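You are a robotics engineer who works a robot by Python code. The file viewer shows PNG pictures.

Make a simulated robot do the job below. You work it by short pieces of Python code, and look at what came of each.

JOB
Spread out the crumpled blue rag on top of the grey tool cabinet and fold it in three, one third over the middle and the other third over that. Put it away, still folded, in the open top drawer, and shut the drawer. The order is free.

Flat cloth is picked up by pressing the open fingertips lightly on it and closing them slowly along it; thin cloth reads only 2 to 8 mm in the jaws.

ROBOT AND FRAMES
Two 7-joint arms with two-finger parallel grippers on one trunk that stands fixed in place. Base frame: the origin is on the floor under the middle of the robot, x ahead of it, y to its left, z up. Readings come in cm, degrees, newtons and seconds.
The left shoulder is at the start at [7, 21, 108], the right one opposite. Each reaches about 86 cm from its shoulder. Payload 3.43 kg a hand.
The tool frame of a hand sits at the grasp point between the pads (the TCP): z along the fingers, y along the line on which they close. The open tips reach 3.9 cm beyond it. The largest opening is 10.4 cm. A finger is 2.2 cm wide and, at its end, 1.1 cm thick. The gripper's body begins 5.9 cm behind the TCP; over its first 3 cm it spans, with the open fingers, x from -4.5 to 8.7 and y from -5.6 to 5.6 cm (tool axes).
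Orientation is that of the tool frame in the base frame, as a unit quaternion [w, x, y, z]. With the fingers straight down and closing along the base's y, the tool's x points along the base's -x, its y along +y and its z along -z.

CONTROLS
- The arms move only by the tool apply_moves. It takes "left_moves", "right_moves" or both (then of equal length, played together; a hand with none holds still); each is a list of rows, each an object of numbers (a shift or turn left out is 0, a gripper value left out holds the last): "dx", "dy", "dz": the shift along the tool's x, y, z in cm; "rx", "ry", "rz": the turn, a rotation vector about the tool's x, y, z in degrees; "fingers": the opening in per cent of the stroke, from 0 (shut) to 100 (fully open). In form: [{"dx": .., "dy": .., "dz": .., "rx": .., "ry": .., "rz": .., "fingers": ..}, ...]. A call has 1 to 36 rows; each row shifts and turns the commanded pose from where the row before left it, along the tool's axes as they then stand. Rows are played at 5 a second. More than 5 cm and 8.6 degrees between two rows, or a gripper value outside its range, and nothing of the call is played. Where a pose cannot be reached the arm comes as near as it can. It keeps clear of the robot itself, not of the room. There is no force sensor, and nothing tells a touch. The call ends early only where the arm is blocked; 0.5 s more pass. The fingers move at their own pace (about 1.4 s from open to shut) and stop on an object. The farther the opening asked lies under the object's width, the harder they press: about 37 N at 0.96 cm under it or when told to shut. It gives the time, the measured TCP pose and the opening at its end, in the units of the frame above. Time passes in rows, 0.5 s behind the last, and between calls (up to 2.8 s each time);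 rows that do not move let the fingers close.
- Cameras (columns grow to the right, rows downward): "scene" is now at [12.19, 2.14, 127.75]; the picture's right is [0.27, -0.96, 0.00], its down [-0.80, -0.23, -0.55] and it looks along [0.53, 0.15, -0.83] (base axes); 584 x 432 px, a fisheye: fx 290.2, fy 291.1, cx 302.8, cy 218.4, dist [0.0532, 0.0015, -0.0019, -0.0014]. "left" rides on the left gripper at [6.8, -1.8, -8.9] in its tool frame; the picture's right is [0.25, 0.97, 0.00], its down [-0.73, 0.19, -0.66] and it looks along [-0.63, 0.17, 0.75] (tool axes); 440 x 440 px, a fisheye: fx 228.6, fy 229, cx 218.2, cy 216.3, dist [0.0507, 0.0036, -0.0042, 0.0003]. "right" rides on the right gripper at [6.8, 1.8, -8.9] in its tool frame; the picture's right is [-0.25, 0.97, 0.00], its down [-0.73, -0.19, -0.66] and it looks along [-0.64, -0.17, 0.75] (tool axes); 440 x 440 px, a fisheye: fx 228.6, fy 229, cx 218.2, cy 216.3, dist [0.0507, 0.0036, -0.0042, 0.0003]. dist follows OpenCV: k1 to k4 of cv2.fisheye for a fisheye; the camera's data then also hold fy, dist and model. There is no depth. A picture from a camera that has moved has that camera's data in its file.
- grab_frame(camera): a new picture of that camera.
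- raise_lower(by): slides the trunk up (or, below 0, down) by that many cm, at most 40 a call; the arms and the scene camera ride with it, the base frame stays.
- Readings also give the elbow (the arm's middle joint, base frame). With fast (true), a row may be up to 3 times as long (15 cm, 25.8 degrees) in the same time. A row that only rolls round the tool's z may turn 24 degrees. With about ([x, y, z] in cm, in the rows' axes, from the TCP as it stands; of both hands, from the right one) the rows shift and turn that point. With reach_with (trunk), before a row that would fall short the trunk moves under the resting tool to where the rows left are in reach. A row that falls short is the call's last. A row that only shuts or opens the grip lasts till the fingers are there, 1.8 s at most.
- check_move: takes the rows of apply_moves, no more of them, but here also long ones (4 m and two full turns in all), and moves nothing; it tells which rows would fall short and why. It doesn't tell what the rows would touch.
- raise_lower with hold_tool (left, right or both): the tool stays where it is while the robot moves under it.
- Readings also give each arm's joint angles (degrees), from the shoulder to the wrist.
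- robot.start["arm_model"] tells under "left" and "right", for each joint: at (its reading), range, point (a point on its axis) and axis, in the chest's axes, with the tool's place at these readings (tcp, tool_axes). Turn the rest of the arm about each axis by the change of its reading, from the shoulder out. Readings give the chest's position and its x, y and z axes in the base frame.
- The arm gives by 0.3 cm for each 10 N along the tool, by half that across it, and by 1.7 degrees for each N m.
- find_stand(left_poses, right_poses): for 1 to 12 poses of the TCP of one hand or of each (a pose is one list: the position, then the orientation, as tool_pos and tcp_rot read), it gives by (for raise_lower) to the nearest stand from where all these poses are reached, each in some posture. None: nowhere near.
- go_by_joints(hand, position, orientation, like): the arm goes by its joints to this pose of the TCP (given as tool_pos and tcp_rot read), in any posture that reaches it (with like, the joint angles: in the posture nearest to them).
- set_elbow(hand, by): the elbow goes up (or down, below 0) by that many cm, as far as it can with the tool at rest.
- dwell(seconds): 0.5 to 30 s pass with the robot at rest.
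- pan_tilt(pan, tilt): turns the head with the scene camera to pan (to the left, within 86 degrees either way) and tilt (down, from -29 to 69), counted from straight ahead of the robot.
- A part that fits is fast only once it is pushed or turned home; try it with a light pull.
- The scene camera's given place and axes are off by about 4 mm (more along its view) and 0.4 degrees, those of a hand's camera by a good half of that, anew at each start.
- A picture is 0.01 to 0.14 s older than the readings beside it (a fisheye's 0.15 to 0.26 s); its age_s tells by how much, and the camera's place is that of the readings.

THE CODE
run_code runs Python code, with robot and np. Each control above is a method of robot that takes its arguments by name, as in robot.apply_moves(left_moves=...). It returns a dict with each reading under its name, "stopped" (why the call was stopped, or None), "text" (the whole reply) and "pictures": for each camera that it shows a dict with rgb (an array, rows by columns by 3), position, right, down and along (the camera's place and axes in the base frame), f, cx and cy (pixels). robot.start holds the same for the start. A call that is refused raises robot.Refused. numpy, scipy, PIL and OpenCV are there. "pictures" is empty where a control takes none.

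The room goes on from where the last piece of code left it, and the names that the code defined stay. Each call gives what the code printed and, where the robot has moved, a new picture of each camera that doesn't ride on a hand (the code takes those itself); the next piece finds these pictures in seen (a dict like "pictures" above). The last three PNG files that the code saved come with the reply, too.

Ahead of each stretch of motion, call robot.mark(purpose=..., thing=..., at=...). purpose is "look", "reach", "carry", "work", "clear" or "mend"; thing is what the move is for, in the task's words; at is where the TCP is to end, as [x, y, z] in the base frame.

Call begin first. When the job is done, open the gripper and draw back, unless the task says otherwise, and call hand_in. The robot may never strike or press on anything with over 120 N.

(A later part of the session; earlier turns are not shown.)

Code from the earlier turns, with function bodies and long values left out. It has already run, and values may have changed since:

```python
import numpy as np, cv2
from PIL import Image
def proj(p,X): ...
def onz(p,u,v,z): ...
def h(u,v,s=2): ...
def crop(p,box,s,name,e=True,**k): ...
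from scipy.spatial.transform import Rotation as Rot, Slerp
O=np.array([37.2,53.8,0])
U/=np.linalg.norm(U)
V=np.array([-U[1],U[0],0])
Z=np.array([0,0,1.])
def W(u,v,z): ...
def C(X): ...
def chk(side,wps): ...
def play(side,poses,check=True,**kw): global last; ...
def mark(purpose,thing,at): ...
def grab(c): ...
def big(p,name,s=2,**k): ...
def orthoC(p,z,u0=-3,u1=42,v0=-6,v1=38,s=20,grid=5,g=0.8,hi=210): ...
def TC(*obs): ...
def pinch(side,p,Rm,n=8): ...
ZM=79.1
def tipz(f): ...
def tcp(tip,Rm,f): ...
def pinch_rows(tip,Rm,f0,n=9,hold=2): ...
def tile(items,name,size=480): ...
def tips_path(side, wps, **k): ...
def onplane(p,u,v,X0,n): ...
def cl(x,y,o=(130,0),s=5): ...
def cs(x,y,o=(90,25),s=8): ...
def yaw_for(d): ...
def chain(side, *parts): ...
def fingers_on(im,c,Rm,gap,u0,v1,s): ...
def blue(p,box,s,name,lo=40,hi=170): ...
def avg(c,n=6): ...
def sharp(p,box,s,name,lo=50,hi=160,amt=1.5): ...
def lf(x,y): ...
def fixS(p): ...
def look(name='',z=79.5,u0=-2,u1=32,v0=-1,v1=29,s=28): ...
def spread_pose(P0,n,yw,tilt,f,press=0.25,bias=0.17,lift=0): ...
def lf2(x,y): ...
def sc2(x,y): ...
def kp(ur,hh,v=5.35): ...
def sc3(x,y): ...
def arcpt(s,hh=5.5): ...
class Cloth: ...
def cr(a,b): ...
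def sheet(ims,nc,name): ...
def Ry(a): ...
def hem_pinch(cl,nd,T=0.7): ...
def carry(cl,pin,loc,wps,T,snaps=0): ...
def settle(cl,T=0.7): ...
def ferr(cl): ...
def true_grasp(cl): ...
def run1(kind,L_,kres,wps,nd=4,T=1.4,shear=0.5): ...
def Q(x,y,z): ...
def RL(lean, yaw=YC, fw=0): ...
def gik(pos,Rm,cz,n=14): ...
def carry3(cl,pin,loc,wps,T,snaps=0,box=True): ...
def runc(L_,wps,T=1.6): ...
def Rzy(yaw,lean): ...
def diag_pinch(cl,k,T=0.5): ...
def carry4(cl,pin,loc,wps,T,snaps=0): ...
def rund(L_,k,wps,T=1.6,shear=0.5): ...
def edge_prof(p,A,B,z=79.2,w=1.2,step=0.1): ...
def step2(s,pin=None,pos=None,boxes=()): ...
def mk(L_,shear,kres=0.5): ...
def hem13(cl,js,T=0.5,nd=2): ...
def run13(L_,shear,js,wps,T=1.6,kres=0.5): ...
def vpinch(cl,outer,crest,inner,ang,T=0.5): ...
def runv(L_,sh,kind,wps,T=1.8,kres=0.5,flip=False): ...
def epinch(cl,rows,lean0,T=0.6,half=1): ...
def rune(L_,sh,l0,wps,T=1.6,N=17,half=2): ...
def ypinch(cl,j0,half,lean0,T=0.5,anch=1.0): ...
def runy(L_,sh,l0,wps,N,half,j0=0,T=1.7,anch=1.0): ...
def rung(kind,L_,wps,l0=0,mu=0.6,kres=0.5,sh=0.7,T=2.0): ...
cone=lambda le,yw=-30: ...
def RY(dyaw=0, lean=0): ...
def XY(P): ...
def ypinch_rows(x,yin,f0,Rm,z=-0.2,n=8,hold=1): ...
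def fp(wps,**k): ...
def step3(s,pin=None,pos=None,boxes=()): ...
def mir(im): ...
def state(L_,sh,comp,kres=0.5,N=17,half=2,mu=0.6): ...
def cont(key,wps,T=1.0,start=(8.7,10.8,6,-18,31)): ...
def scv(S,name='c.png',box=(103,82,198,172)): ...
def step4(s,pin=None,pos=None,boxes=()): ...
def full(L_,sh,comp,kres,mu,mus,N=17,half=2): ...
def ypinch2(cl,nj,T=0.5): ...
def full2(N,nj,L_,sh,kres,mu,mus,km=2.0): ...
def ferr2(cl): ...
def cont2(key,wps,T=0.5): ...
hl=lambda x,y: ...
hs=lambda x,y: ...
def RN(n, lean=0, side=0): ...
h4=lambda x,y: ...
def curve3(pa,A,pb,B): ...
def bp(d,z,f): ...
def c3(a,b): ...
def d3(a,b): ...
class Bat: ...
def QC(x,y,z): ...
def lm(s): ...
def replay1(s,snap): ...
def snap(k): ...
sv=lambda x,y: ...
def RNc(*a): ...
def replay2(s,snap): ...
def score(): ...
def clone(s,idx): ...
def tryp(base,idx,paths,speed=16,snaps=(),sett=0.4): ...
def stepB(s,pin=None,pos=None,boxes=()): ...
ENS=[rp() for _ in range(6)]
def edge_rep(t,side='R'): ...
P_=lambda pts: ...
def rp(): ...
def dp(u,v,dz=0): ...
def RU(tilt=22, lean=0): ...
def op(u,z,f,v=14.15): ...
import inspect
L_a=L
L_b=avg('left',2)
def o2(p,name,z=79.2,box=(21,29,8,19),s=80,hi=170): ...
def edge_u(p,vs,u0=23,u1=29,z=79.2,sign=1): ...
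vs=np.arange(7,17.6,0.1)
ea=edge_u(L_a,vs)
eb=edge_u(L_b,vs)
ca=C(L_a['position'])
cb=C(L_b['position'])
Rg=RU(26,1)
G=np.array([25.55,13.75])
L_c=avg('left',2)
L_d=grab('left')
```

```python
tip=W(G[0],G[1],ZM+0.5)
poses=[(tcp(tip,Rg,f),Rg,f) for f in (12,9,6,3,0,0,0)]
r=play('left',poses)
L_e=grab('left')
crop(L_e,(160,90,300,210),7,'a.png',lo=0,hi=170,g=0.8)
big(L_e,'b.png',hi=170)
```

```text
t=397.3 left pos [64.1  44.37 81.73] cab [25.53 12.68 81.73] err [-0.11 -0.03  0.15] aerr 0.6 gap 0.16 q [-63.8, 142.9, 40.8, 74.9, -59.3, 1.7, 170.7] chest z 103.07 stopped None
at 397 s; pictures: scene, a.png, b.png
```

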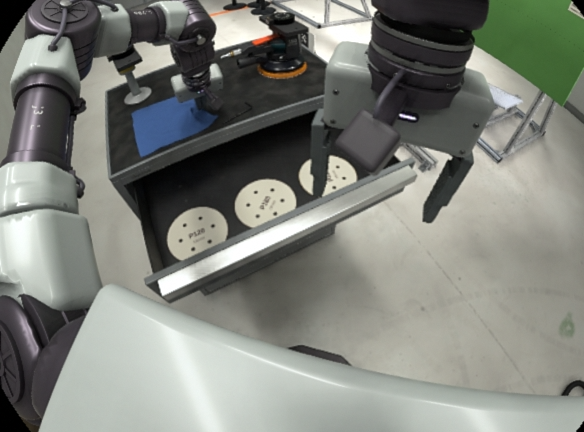

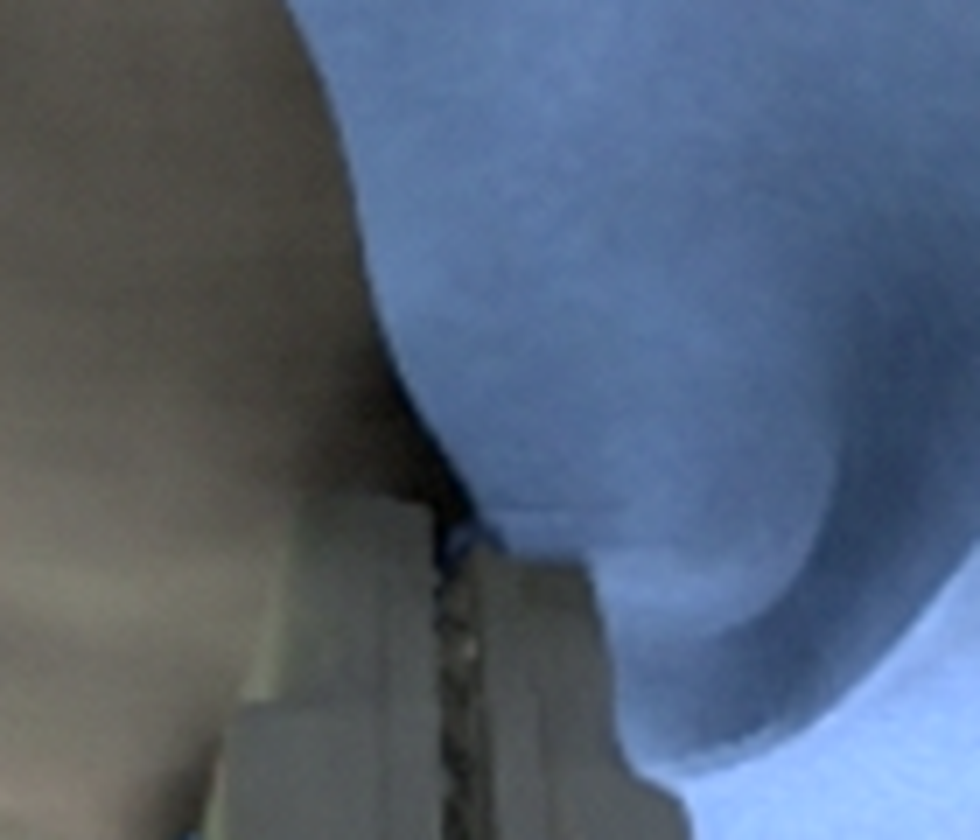

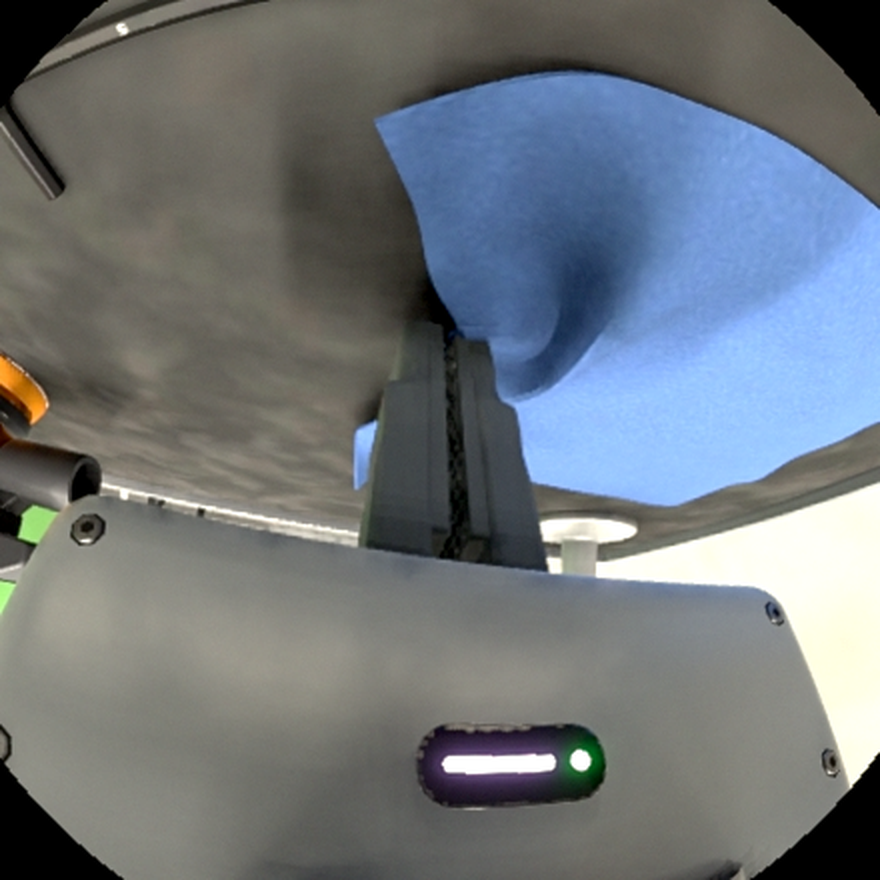

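```python
S=seen['scene']
scv(S,'a.png',box=(123,82,223,172))
im=np.array(orthoC(L_e,79.3,u0=2,u1=32,v0=0,v1=28,s=30,hi=170,g=1)).astype(np.float32)
im=im+1.0*(cv2.GaussianBlur(im,(0,0),1.5)-cv2.GaussianBlur(im,(0,0),9))
Image.fromarray(np.clip(im,0,255).astype(np.uint8)).save('c.png')
orthoC(fixS(S),79.3,u0=2,u1=32,v0=0,v1=28,s=30,hi=150,g=1).save('b.png')
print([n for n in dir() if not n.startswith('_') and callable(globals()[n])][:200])
```

```text
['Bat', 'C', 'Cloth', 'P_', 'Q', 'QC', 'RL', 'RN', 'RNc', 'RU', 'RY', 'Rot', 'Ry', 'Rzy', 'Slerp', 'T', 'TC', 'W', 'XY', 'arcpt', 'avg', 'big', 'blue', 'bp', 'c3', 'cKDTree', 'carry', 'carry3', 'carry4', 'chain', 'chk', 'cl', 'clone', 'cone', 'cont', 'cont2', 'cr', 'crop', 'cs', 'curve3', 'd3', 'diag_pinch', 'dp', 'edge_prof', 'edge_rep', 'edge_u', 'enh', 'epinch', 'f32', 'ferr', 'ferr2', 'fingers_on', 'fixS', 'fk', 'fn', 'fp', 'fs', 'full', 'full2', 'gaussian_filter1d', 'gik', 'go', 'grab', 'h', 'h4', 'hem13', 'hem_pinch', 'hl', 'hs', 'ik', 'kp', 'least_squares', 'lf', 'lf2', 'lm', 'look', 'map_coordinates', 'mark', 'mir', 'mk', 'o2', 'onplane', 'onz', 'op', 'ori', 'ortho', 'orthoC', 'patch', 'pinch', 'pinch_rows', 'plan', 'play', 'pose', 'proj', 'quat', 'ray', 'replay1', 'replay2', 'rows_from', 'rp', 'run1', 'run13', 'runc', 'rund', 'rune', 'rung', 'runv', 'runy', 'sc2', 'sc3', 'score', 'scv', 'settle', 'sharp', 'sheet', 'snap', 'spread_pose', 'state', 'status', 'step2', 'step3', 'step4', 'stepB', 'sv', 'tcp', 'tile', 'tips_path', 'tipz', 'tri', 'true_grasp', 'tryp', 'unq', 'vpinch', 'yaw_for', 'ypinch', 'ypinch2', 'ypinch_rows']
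at 397 s; pictures: a.png, c.png, b.png
```

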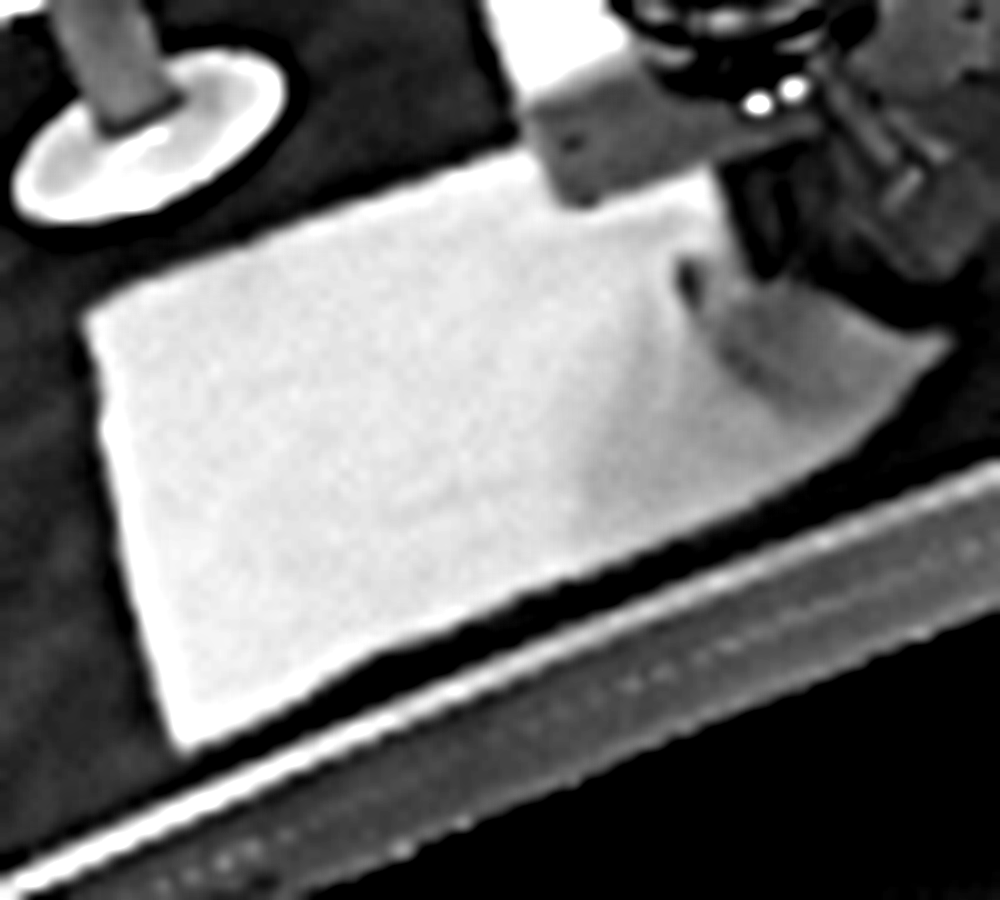

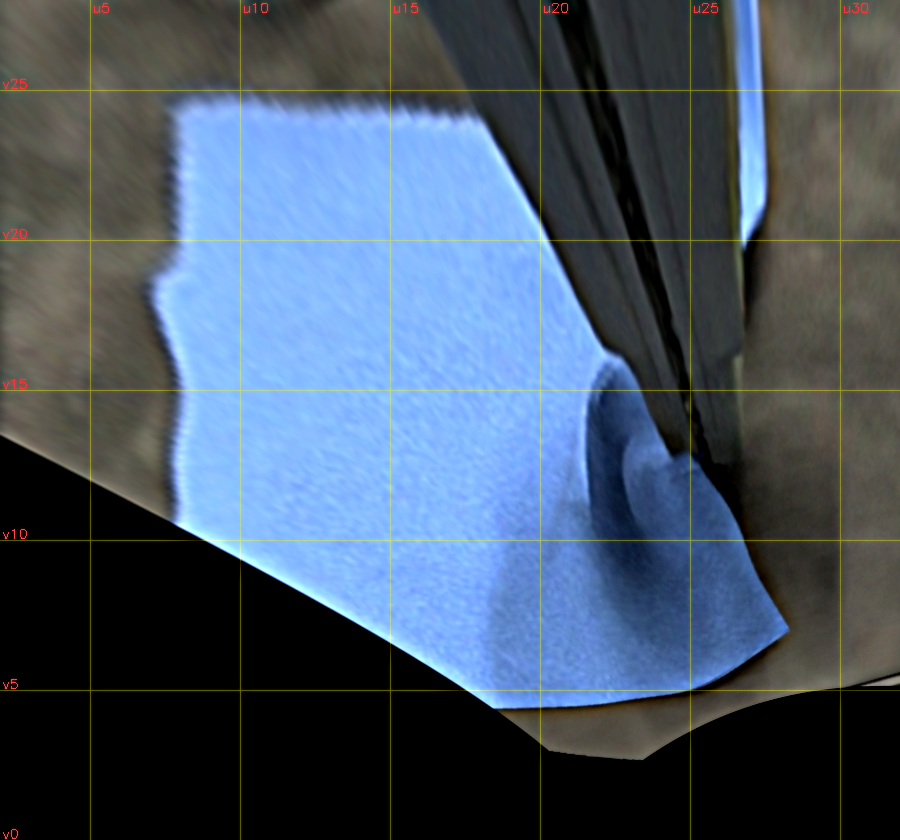

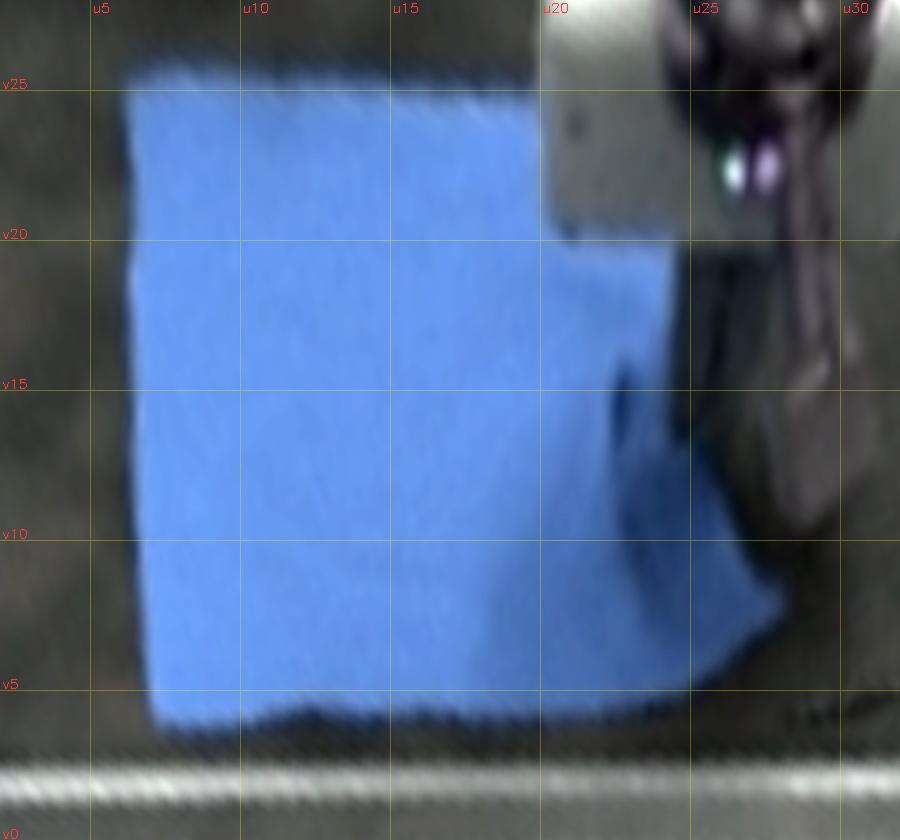

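```python
mark('work','blue rag',tcp(W(13.9,13.8,ZM+1.3),RU(20,-40),0))
r=play('left',tips_path('left',[(W(25.6,13.8,ZM+1.8),RU(26,-1),0),(W(25.1,13.85,ZM+3.1),RU(25,-10),0)],nmin=5))
L_f=grab('left')
big(L_f,'b.png',hi=170)
S=grab('scene'); scv(S,'a.png',box=(123,82,223,172))
```

```text
t=398.7 left pos [63.68 45.08 84.36] cab [24.73 12.87 84.36] err [-0.05 -0.01  0.19] aerr 0.6 gap 0.16 q [-59.0, 133.7, 43.5, 80.8, -54.5, 1.5, 170.5] chest z 103.07 stopped None
at 399 s; pictures: scene, b.png, a.png
```

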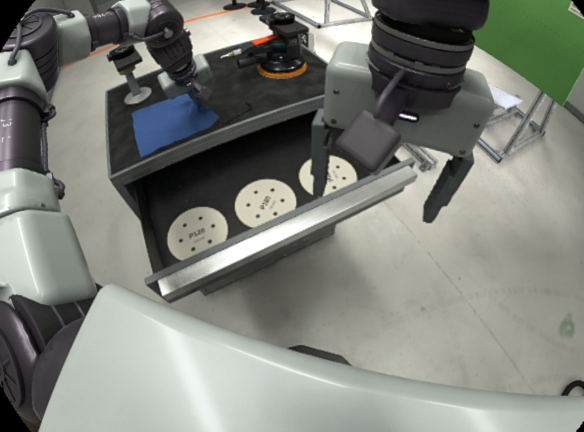

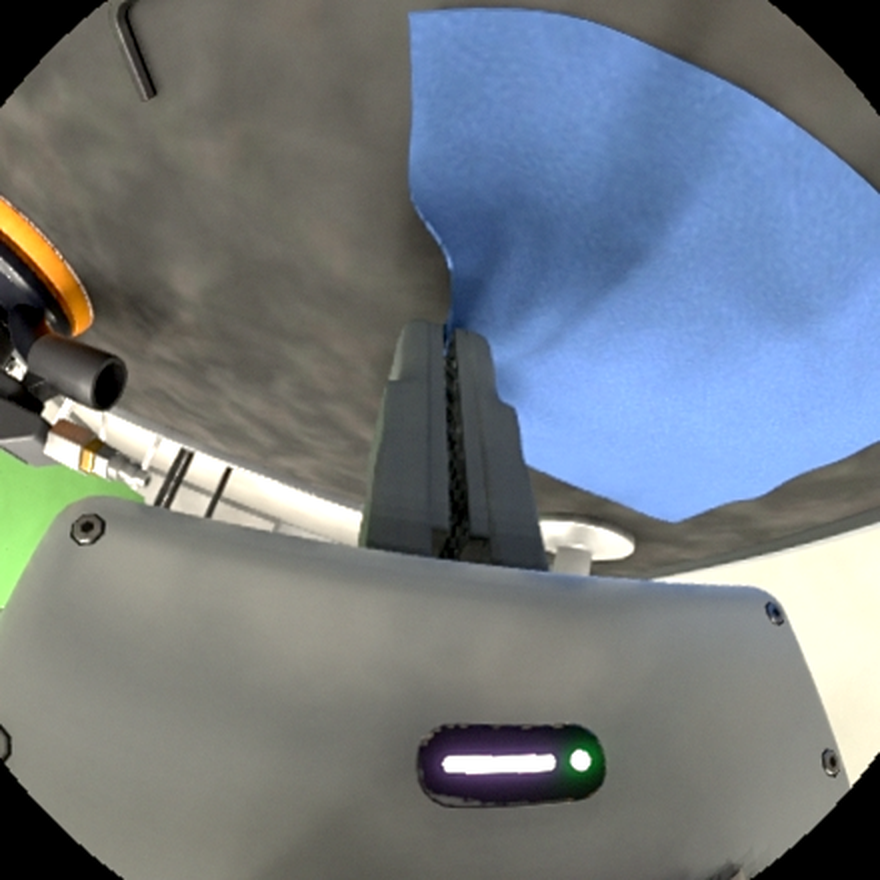

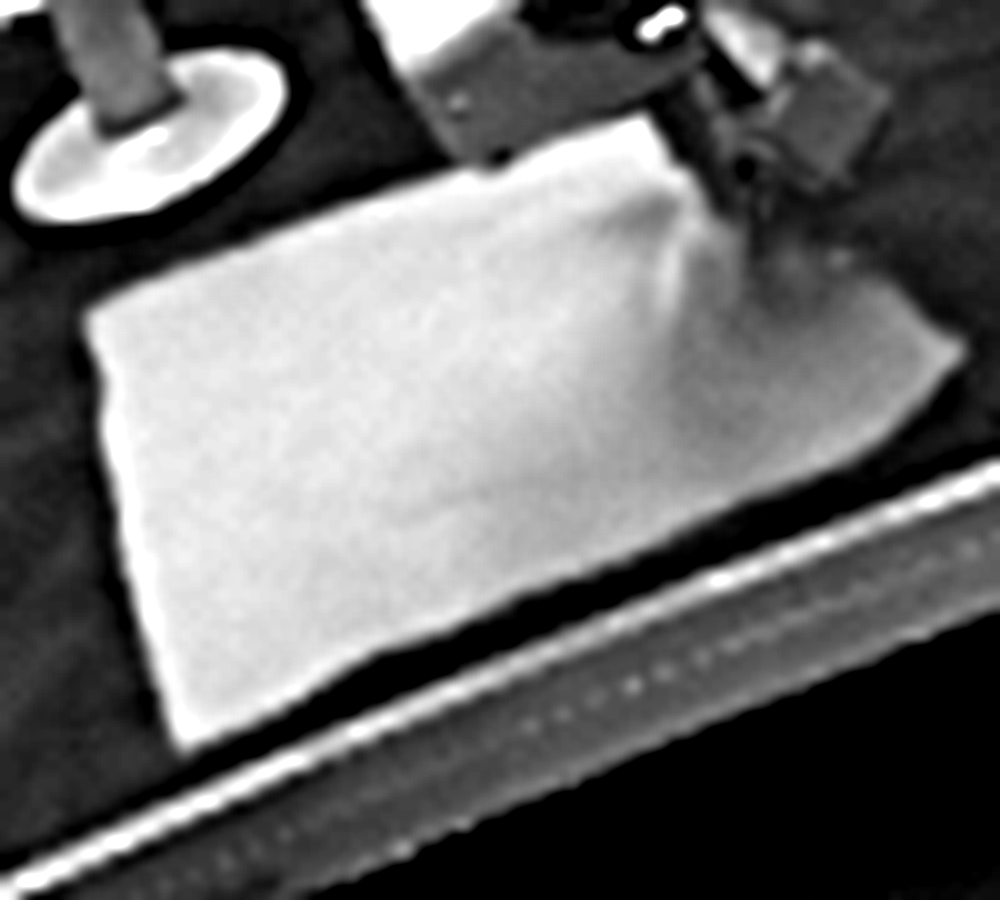

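```python
r=play('left',tips_path('left',[(W(23,13.9,ZM+3.4),RU(22,-20),0),(W(20.3,13.9,ZM+3.3),RU(18,-32),0)],nmin=6))
L_f=grab('left')
big(L_f,'b.png',hi=170)
S=grab('scene'); scv(S,'a.png',box=(123,82,223,172))
```

```text
t=400.2 left pos [59.95 49.3  84.35] cab [19.1  13.15 84.35] err [-0.11  0.01  0.17] aerr 0.4 gap 0.16 q [-56.2, 112.4, 46.0, 84.5, -41.5, 11.1, 161.1] chest z 103.09 stopped None
at 401 s; pictures: scene, b.png, a.png
```

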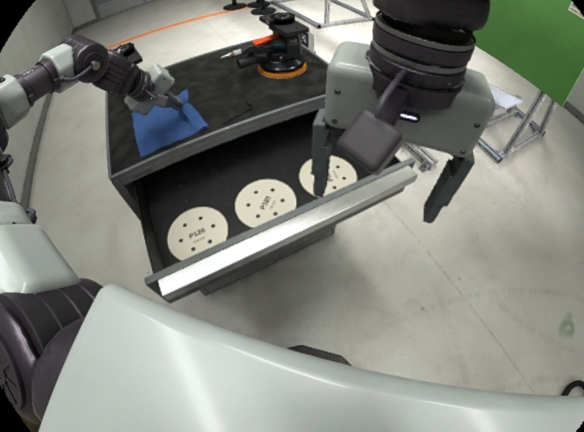

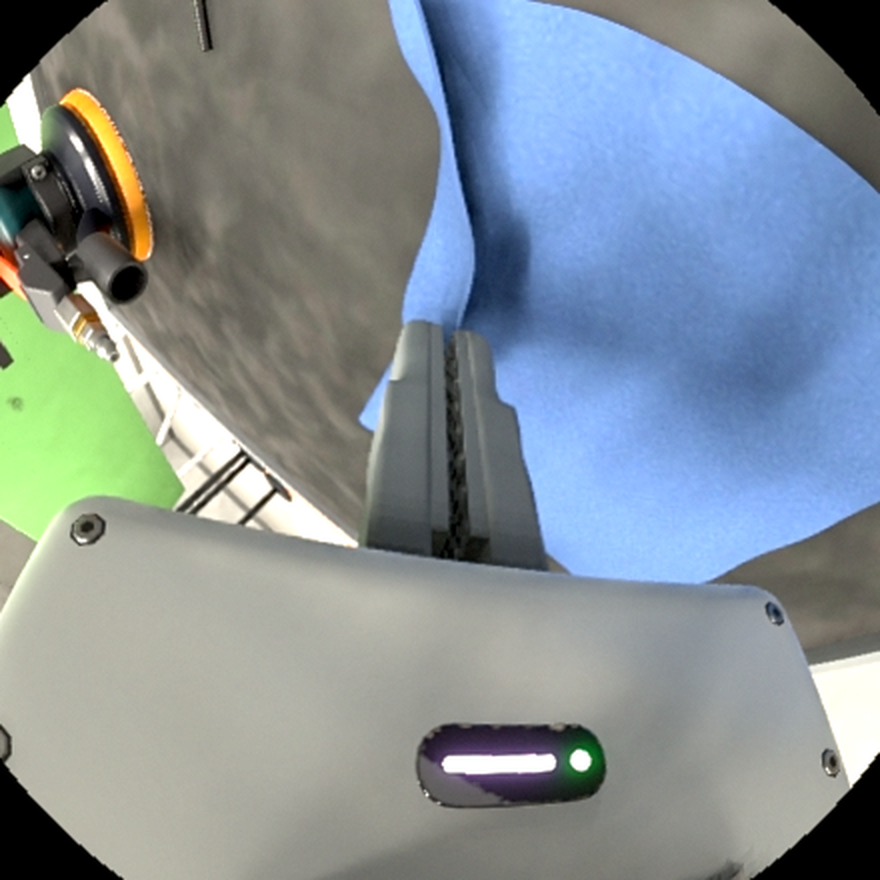

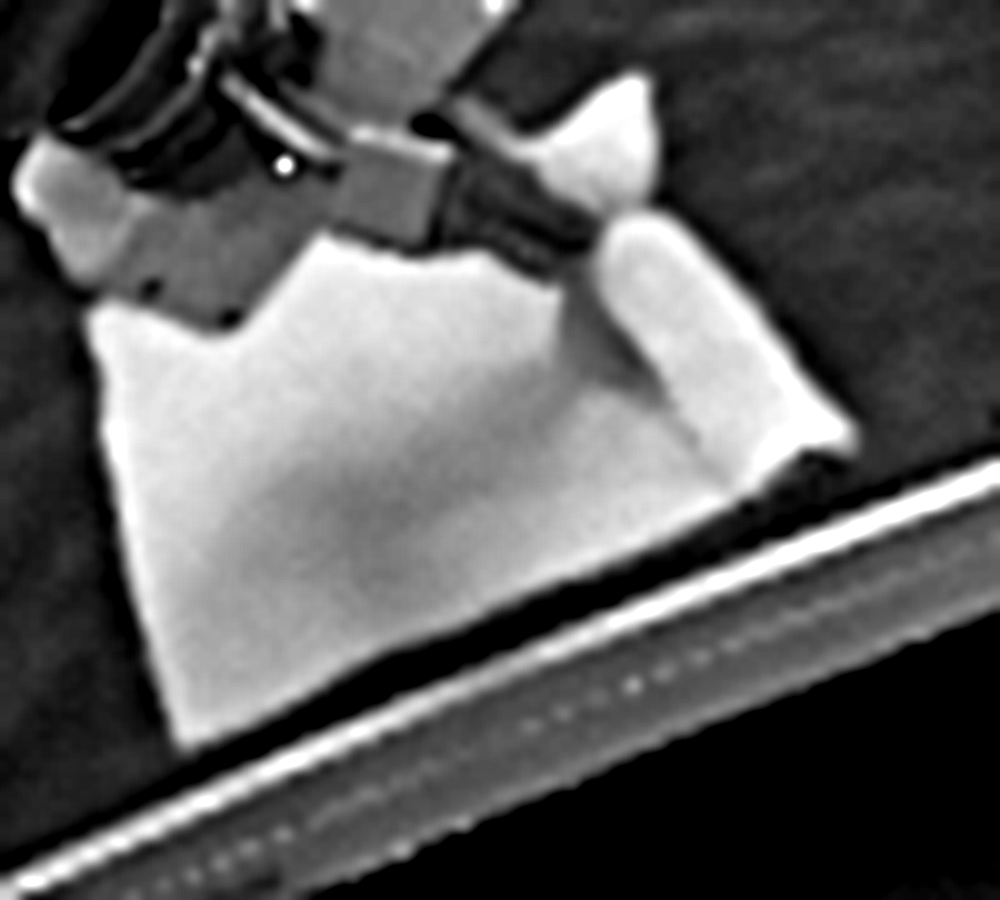

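```python
Sa=avg('scene',4)
crop(Sa,(150,78,220,138),14,'a.png',lo=0,hi=150,g=0.9)
crop(L_f,(150,120,300,300),6,'b.png',lo=0,hi=190,g=0.9)
Sf=fixS(Sa)
print('K2',TC((L_f,*h(359,420)),(Sf,123+640/10-0.5,82+75/10-0.5)))
for zz in (79.2,80,81,82):
    print(zz,C(onz(Sf,186.5,89.0,zz)).round(1),C(onz(L_f,*h(359,420),zz)).round(1))
orthoC(Sf,79.3,u0=2,u1=32,v0=0,v1=30,s=30,hi=150,g=1).save('c.png')
```

```text
K2 (array([23.48, 22.98, 81.05]), [0.05, 0.05])
79.2 [23.7 26.5 79.2] [24.7 26.5 79.2]
80 [23.6 25.  80. ] [24.1 24.9 80. ]
81 [23.5 23.2 81. ] [23.5 23.  81. ]
82 [23.4 21.3 82. ] [22.8 21.  82. ]
at 401 s; pictures: a.png, b.png, c.png
```

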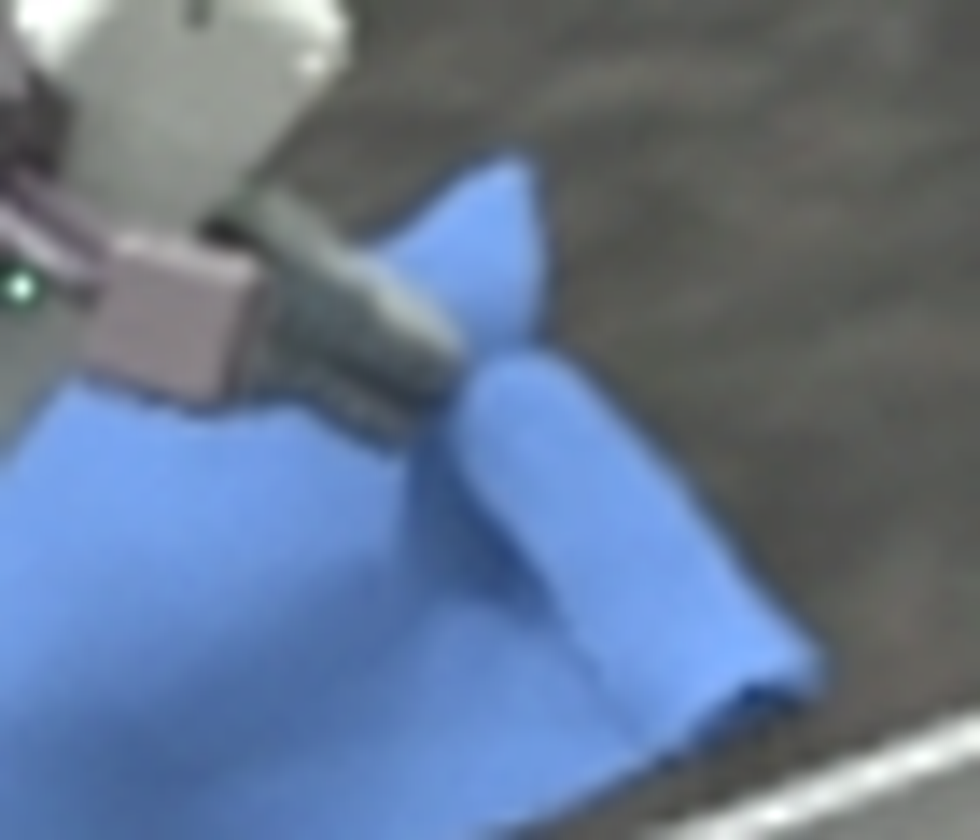

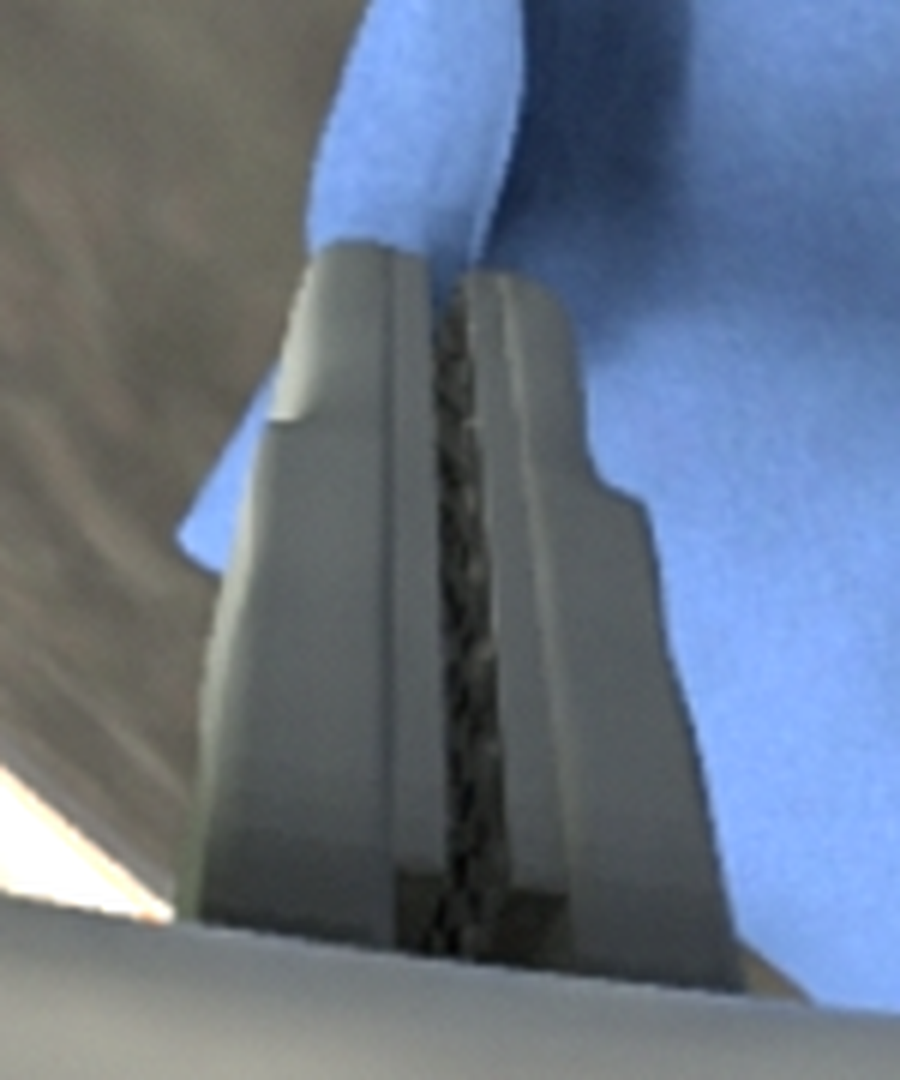

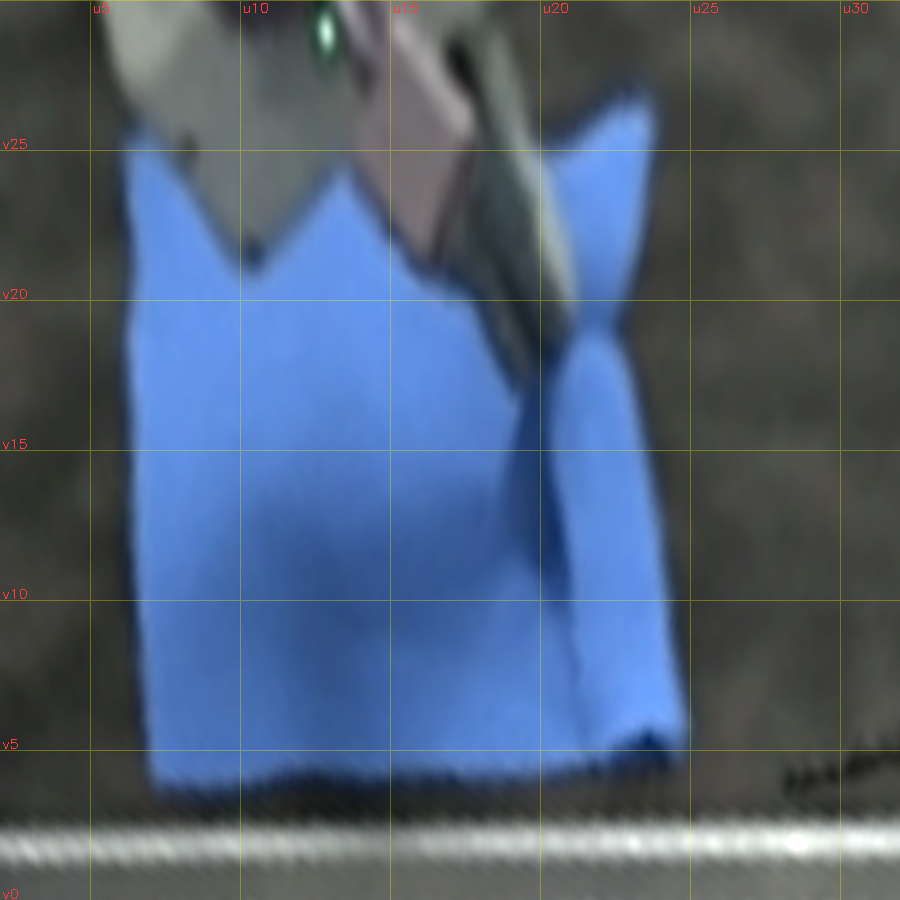

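```python
Rr=avg('right',4)
print(C(Rr['position']), proj(Rr,W(22,20,80)[None,None]))
Image.fromarray(Rr['rgb'].astype(np.uint8)).resize((880,880),Image.LANCZOS).save('a.png')
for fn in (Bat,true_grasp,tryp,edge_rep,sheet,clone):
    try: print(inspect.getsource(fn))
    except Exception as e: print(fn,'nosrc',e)
print(ENS if not hasattr(ENS,'shape') else ENS.shape)
```

```text
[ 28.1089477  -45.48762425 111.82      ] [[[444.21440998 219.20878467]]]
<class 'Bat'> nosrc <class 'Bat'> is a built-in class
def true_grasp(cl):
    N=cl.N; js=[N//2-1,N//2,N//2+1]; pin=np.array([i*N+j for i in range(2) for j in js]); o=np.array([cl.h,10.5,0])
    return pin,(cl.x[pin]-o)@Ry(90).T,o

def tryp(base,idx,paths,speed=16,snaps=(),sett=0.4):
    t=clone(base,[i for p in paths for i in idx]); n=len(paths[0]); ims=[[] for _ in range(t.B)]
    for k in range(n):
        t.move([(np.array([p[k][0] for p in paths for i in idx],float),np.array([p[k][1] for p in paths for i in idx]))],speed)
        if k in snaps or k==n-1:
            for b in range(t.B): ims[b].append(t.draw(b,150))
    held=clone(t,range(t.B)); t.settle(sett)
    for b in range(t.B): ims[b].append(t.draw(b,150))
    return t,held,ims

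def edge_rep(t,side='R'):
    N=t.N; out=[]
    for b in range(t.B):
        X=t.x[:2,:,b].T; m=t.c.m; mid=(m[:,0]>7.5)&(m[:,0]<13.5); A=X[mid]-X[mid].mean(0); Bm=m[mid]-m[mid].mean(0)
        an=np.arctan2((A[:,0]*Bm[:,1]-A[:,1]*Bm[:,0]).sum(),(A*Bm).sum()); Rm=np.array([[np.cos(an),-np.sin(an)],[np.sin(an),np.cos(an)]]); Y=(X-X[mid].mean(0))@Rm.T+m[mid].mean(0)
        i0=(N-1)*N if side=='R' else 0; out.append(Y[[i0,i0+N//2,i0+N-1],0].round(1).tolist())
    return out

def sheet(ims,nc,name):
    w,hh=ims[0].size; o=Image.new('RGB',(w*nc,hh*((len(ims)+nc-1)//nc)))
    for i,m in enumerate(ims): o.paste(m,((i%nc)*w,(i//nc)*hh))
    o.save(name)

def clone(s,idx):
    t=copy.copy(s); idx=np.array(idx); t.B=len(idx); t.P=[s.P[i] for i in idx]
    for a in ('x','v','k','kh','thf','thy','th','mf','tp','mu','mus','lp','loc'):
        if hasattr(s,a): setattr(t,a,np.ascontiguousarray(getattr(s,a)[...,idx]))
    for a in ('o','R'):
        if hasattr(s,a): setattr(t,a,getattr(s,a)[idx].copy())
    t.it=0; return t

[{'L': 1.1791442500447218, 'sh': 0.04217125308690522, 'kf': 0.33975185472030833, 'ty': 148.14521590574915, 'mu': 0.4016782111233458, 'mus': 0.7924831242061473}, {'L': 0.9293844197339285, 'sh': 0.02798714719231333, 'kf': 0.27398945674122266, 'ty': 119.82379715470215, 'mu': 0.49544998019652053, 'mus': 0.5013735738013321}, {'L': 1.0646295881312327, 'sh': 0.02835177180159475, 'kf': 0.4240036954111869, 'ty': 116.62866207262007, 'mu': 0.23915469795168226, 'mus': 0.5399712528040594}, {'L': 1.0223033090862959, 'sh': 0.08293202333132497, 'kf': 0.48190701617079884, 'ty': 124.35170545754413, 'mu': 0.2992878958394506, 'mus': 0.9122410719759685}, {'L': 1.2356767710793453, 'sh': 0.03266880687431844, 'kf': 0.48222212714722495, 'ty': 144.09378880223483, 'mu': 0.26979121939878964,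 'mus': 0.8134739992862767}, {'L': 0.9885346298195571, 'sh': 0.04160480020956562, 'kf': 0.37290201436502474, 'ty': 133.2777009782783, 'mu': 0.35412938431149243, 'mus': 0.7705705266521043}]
at 401 s; pictures: a.png
```

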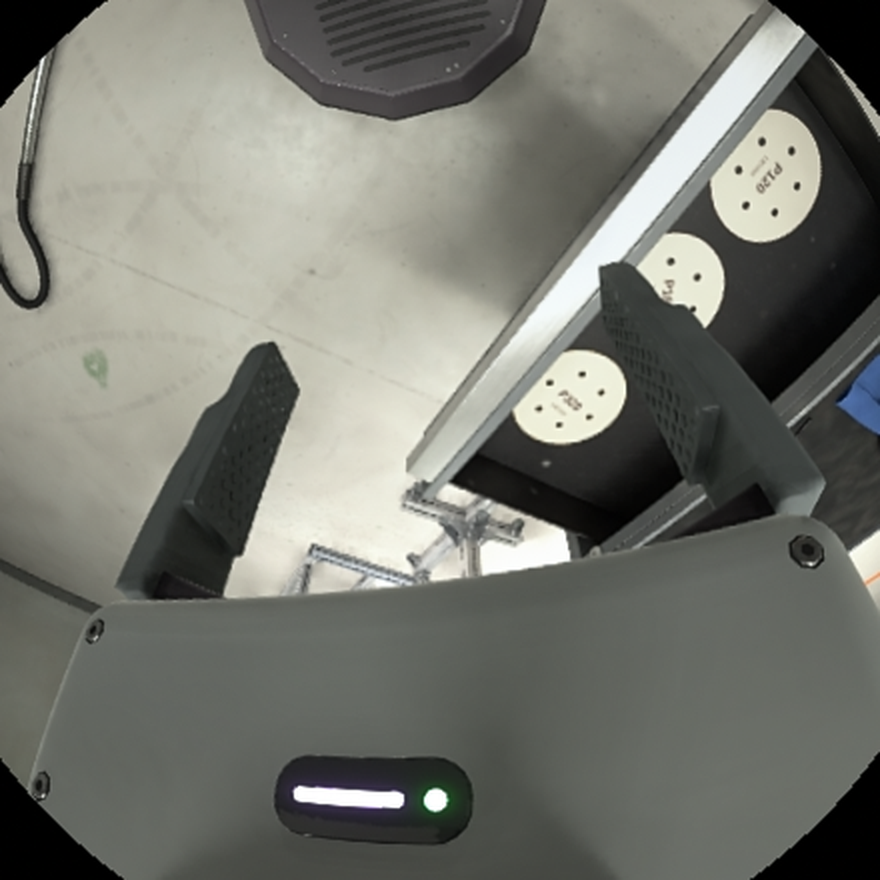

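```python
import time
def Rt(tilt,lean,yaw=0):
    return Rot.from_euler('z',yaw,degrees=True).as_matrix()@Ry(lean)@Rot.from_euler('x',tilt,degrees=True).as_matrix()@np.diag([1.,-1,-1])
t0=time.time()
b0=Bat(ENS*2,org=np.array([6.2,3.7]),ang=0); b0.rim=False
N=13; I=lambda i,j:i*N+j
pin=np.array([I(12,5),I(12,6),I(11,5),I(11,6)])
hh=b0.h
# stage 1: turn held cells upright and lift; back corner steered so that it lags as seen
o0=np.array([6.2+21.1-0.5,3.7+5.6*hh,0.])
b0.hold(pin,o0,Rt(0,0)@np.eye(3)); b0.hold(pin,o0,Ry(90)@np.diag([1.,-1,-1]))
kp_=np.array([I(12,12),I(11,12),I(12,11)]); k0=b0.x[:,kp_].copy()
def steer(s,wps,ktr,speed=16):
    for (o1,R1),kt in zip(wps,ktr):
        o1=np.broadcast_to(np.array(o1,float),(s.B,3)); R1=np.broadcast_to(R1,(s.B,3,3)); rv=Rot.from_matrix(s.R.transpose(0,2,1)@R1).as_rotvec()
        n=int(max(np.linalg.norm(o1-s.o,axis=1).max()/speed,np.linalg.norm(rv,axis=1).max()/3.5,0.05)/s.dt); dR=Rot.from_rotvec(rv/n).as_matrix(); do=(o1-s.o)/n
        ks=s.x[:,kp_].copy()
        for k in range(n):
            s.o=s.o+do; s.R=s.R@dR; pos=np.einsum('bij,jnb->inb',s.R,s.loc)+s.o.T[:,None,:]
            if kt is None: s.step(s.pin,pos,[])
            else: s.step(np.r_[s.pin,kp_],np.concatenate([pos,ks+(kt-ks)*(k+1)/n],1),[])
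def kpos(K,ang):
    d=np.array([np.cos(np.radians(ang)),0,np.sin(np.radians(ang))]); K=np.array(K,float)
    P=np.array([K,K-hh*d,K-hh*np.array([0.1,0.995,0])]).T
    return np.repeat(P[:,:,None],b0.B,2)
steer(b0,[((25.4,13.6,2.2),Rt(0,0)),((25.1,13.7,3.1),Rt(0,-10)),((23,13.75,3.4),Rt(-3,-20)),((20.3,13.75,3.3),Rt(-6,-32))],
      [None,kpos((26.4,23.8,0.8),25),kpos((25.0,23.4,1.4),25),kpos((23.5,23,1.9),25)])
imsA=[b0.draw(b,150) for b in range(6)]
b0.move([((20.3,13.75,3.3),Rt(-6,-32))]*8)
imsB=[b0.draw(b,150) for b in range(6)]+[b0.draw(b,150,el=35) for b in range(6)]
sheet(imsA+imsB,6,'a.png'); print(time.time()-t0); print(b0.x[:,I(12,12),:6].T.round(1))
```

```text
4.837908506393433
[[25.4 22.2  0.1]
 [23.7 23.4  0. ]
 [23.7 23.4  0. ]
 [23.  23.5  0. ]
 [24.3 22.4  0.2]
 [21.1 24.5  0.6]]
at 401 s; pictures: a.png
```

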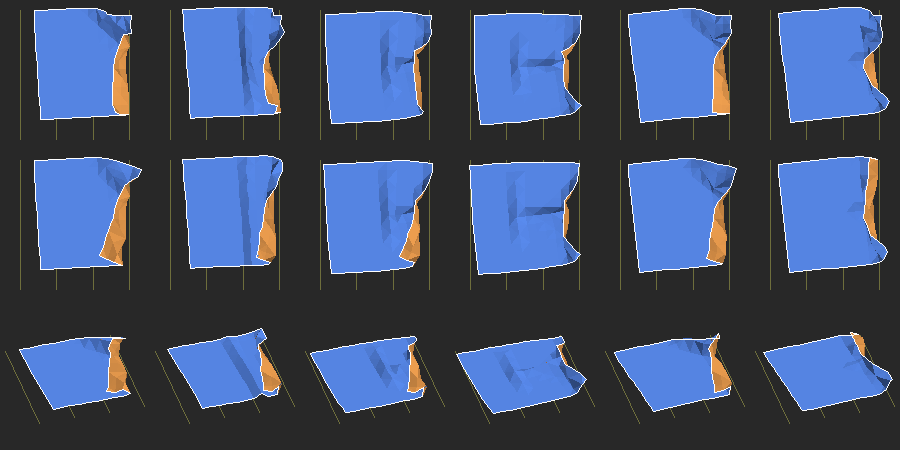

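```python
t0=time.time()
def P(*w): return [((u,v,z),Rt(tl,ln,yw)) for u,v,z,tl,ln,yw in w]
paths={
'straight':P((19,13.75,3.1,-6,-35,0),(17,13.75,2.5,-6,-40,0),(15,13.75,1.8,-6,-45,0),(14,13.75,1.4,-6,-45,0),(13.3,13.75,1.2,-6,-45,0)),
'low':P((20,13.75,1.8,-6,-40,0),(18,13.75,1.4,-6,-45,0),(16,13.75,1.3,-6,-45,0),(14,13.75,1.3,-6,-45,0),(13.3,13.75,1.2,-6,-45,0)),
'high':P((20.3,13.75,6,-6,-32,0),(19,13.75,6.3,-6,-35,0),(16,13.75,4.8,-6,-40,0),(14,13.75,2.8,-6,-45,0),(13.3,13.75,1.2,-6,-45,0)),
'yaw+':P((19.8,13.75,3.1,-6,-35,30),(17,13.75,2.5,-6,-40,30),(15,13.75,1.8,-6,-45,15),(14,13.75,1.4,-6,-45,0),(13.3,13.75,1.2,-6,-45,0)),
'back':P((19.3,15.5,2.8,-6,-35,0),(17,16,2.5,-6,-40,0),(15,15,1.8,-6,-45,0),(14,14,1.4,-6,-45,0),(13.3,13.75,1.2,-6,-45,0)),
'front':P((19.3,12.3,2.8,-6,-35,0),(17,12,2.5,-6,-40,0),(15,12.8,1.8,-6,-45,0),(14,13.5,1.4,-6,-45,0),(13.3,13.75,1.2,-6,-45,0)),
'tilt+':P((19.8,13.75,3.1,20,-35,0),(17,13.75,2.5,20,-40,0),(15,13.75,1.8,10,-45,0),(14,13.75,1.4,0,-45,0),(13.3,13.75,1.2,-6,-45,0)),
}
idx=[0,4,1,2]
t,held,ims=tryp(b0,idx,list(paths.values()),snaps=(1,))
out=[]
for pi,k in enumerate(paths):
    for j in range(len(idx)): out+= [ims[pi*len(idx)+j][0],ims[pi*len(idx)+j][2]]
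sheet(out,8,'a.png'); print(time.time()-t0)
```

```text
12.866415739059448
at 401 s; pictures: a.png
```

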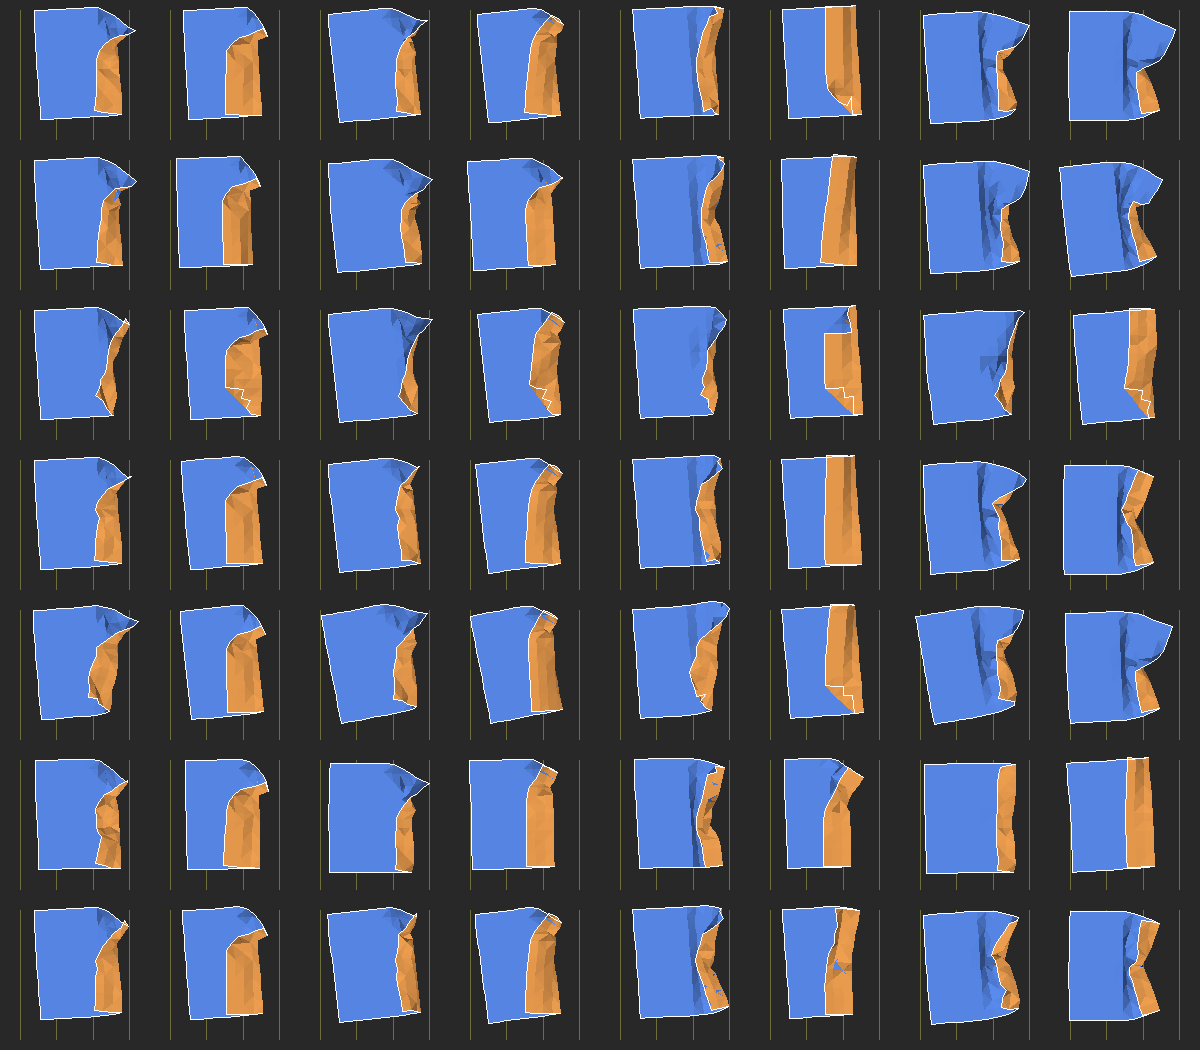

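```python
t0=time.time()
END=[(15,13.75,1.8,-6,-45,0),(13.3,13.75,1.2,-6,-45,0)]
paths={
'A hang':P((23,13.75,6,15,-25,0),(22,13.75,4.5,15,-35,10),(20,13.75,3.3,10,-40,10),(17,13.75,2.5,5,-40,5),*END),
'B redo':P((27,13.75,2.5,15,-10,0),(24.5,13.75,3.0,15,-30,10),(20.3,13.75,3.3,10,-40,10),(17,13.75,2.5,5,-40,5),*END),
'C yawtilt':P((20.3,13.2,3.5,20,-35,40),(19,12.8,3.2,20,-40,40),(18,12.8,2.9,15,-40,30),(17,13,2.5,10,-40,20),*END),
'E front hi':P((21.5,11.5,5,10,-32,0),(20,11.5,4.3,10,-40,10),(18,12.3,3,10,-40,10),(17,13,2.5,5,-40,5),*END),
'F out':P((23.5,13.0,4.0,15,-40,25),(22,13.2,3.3,15,-45,25),(20,13.5,3.0,10,-45,15),(17,13.75,2.5,5,-45,5),*END),
'G lean':P((21,13.5,4.5,10,-70,10),(20,13.5,4.5,10,-70,10),(18,13.5,4,10,-65,10),(17,13.75,3.2,5,-55,5),*END),
'H vhigh':P((22,13.75,8.5,5,-32,0),(21,13.75,6,5,-35,0),(19.5,13.75,4,5,-40,0),(17,13.75,2.5,0,-40,0),*END),
}
idx=[0,4,1,2]
t,held,ims=tryp(b0,idx,list(paths.values()),snaps=(0,2))
out=[]
for pi,k in enumerate(paths):
    for j in range(len(idx)): out+= [ims[pi*len(idx)+j][0],ims[pi*len(idx)+j][3]]
sheet(out,8,'a.png'); print(time.time()-t0)
```

```text
17.514554977416992
at 401 s; pictures: a.png
```

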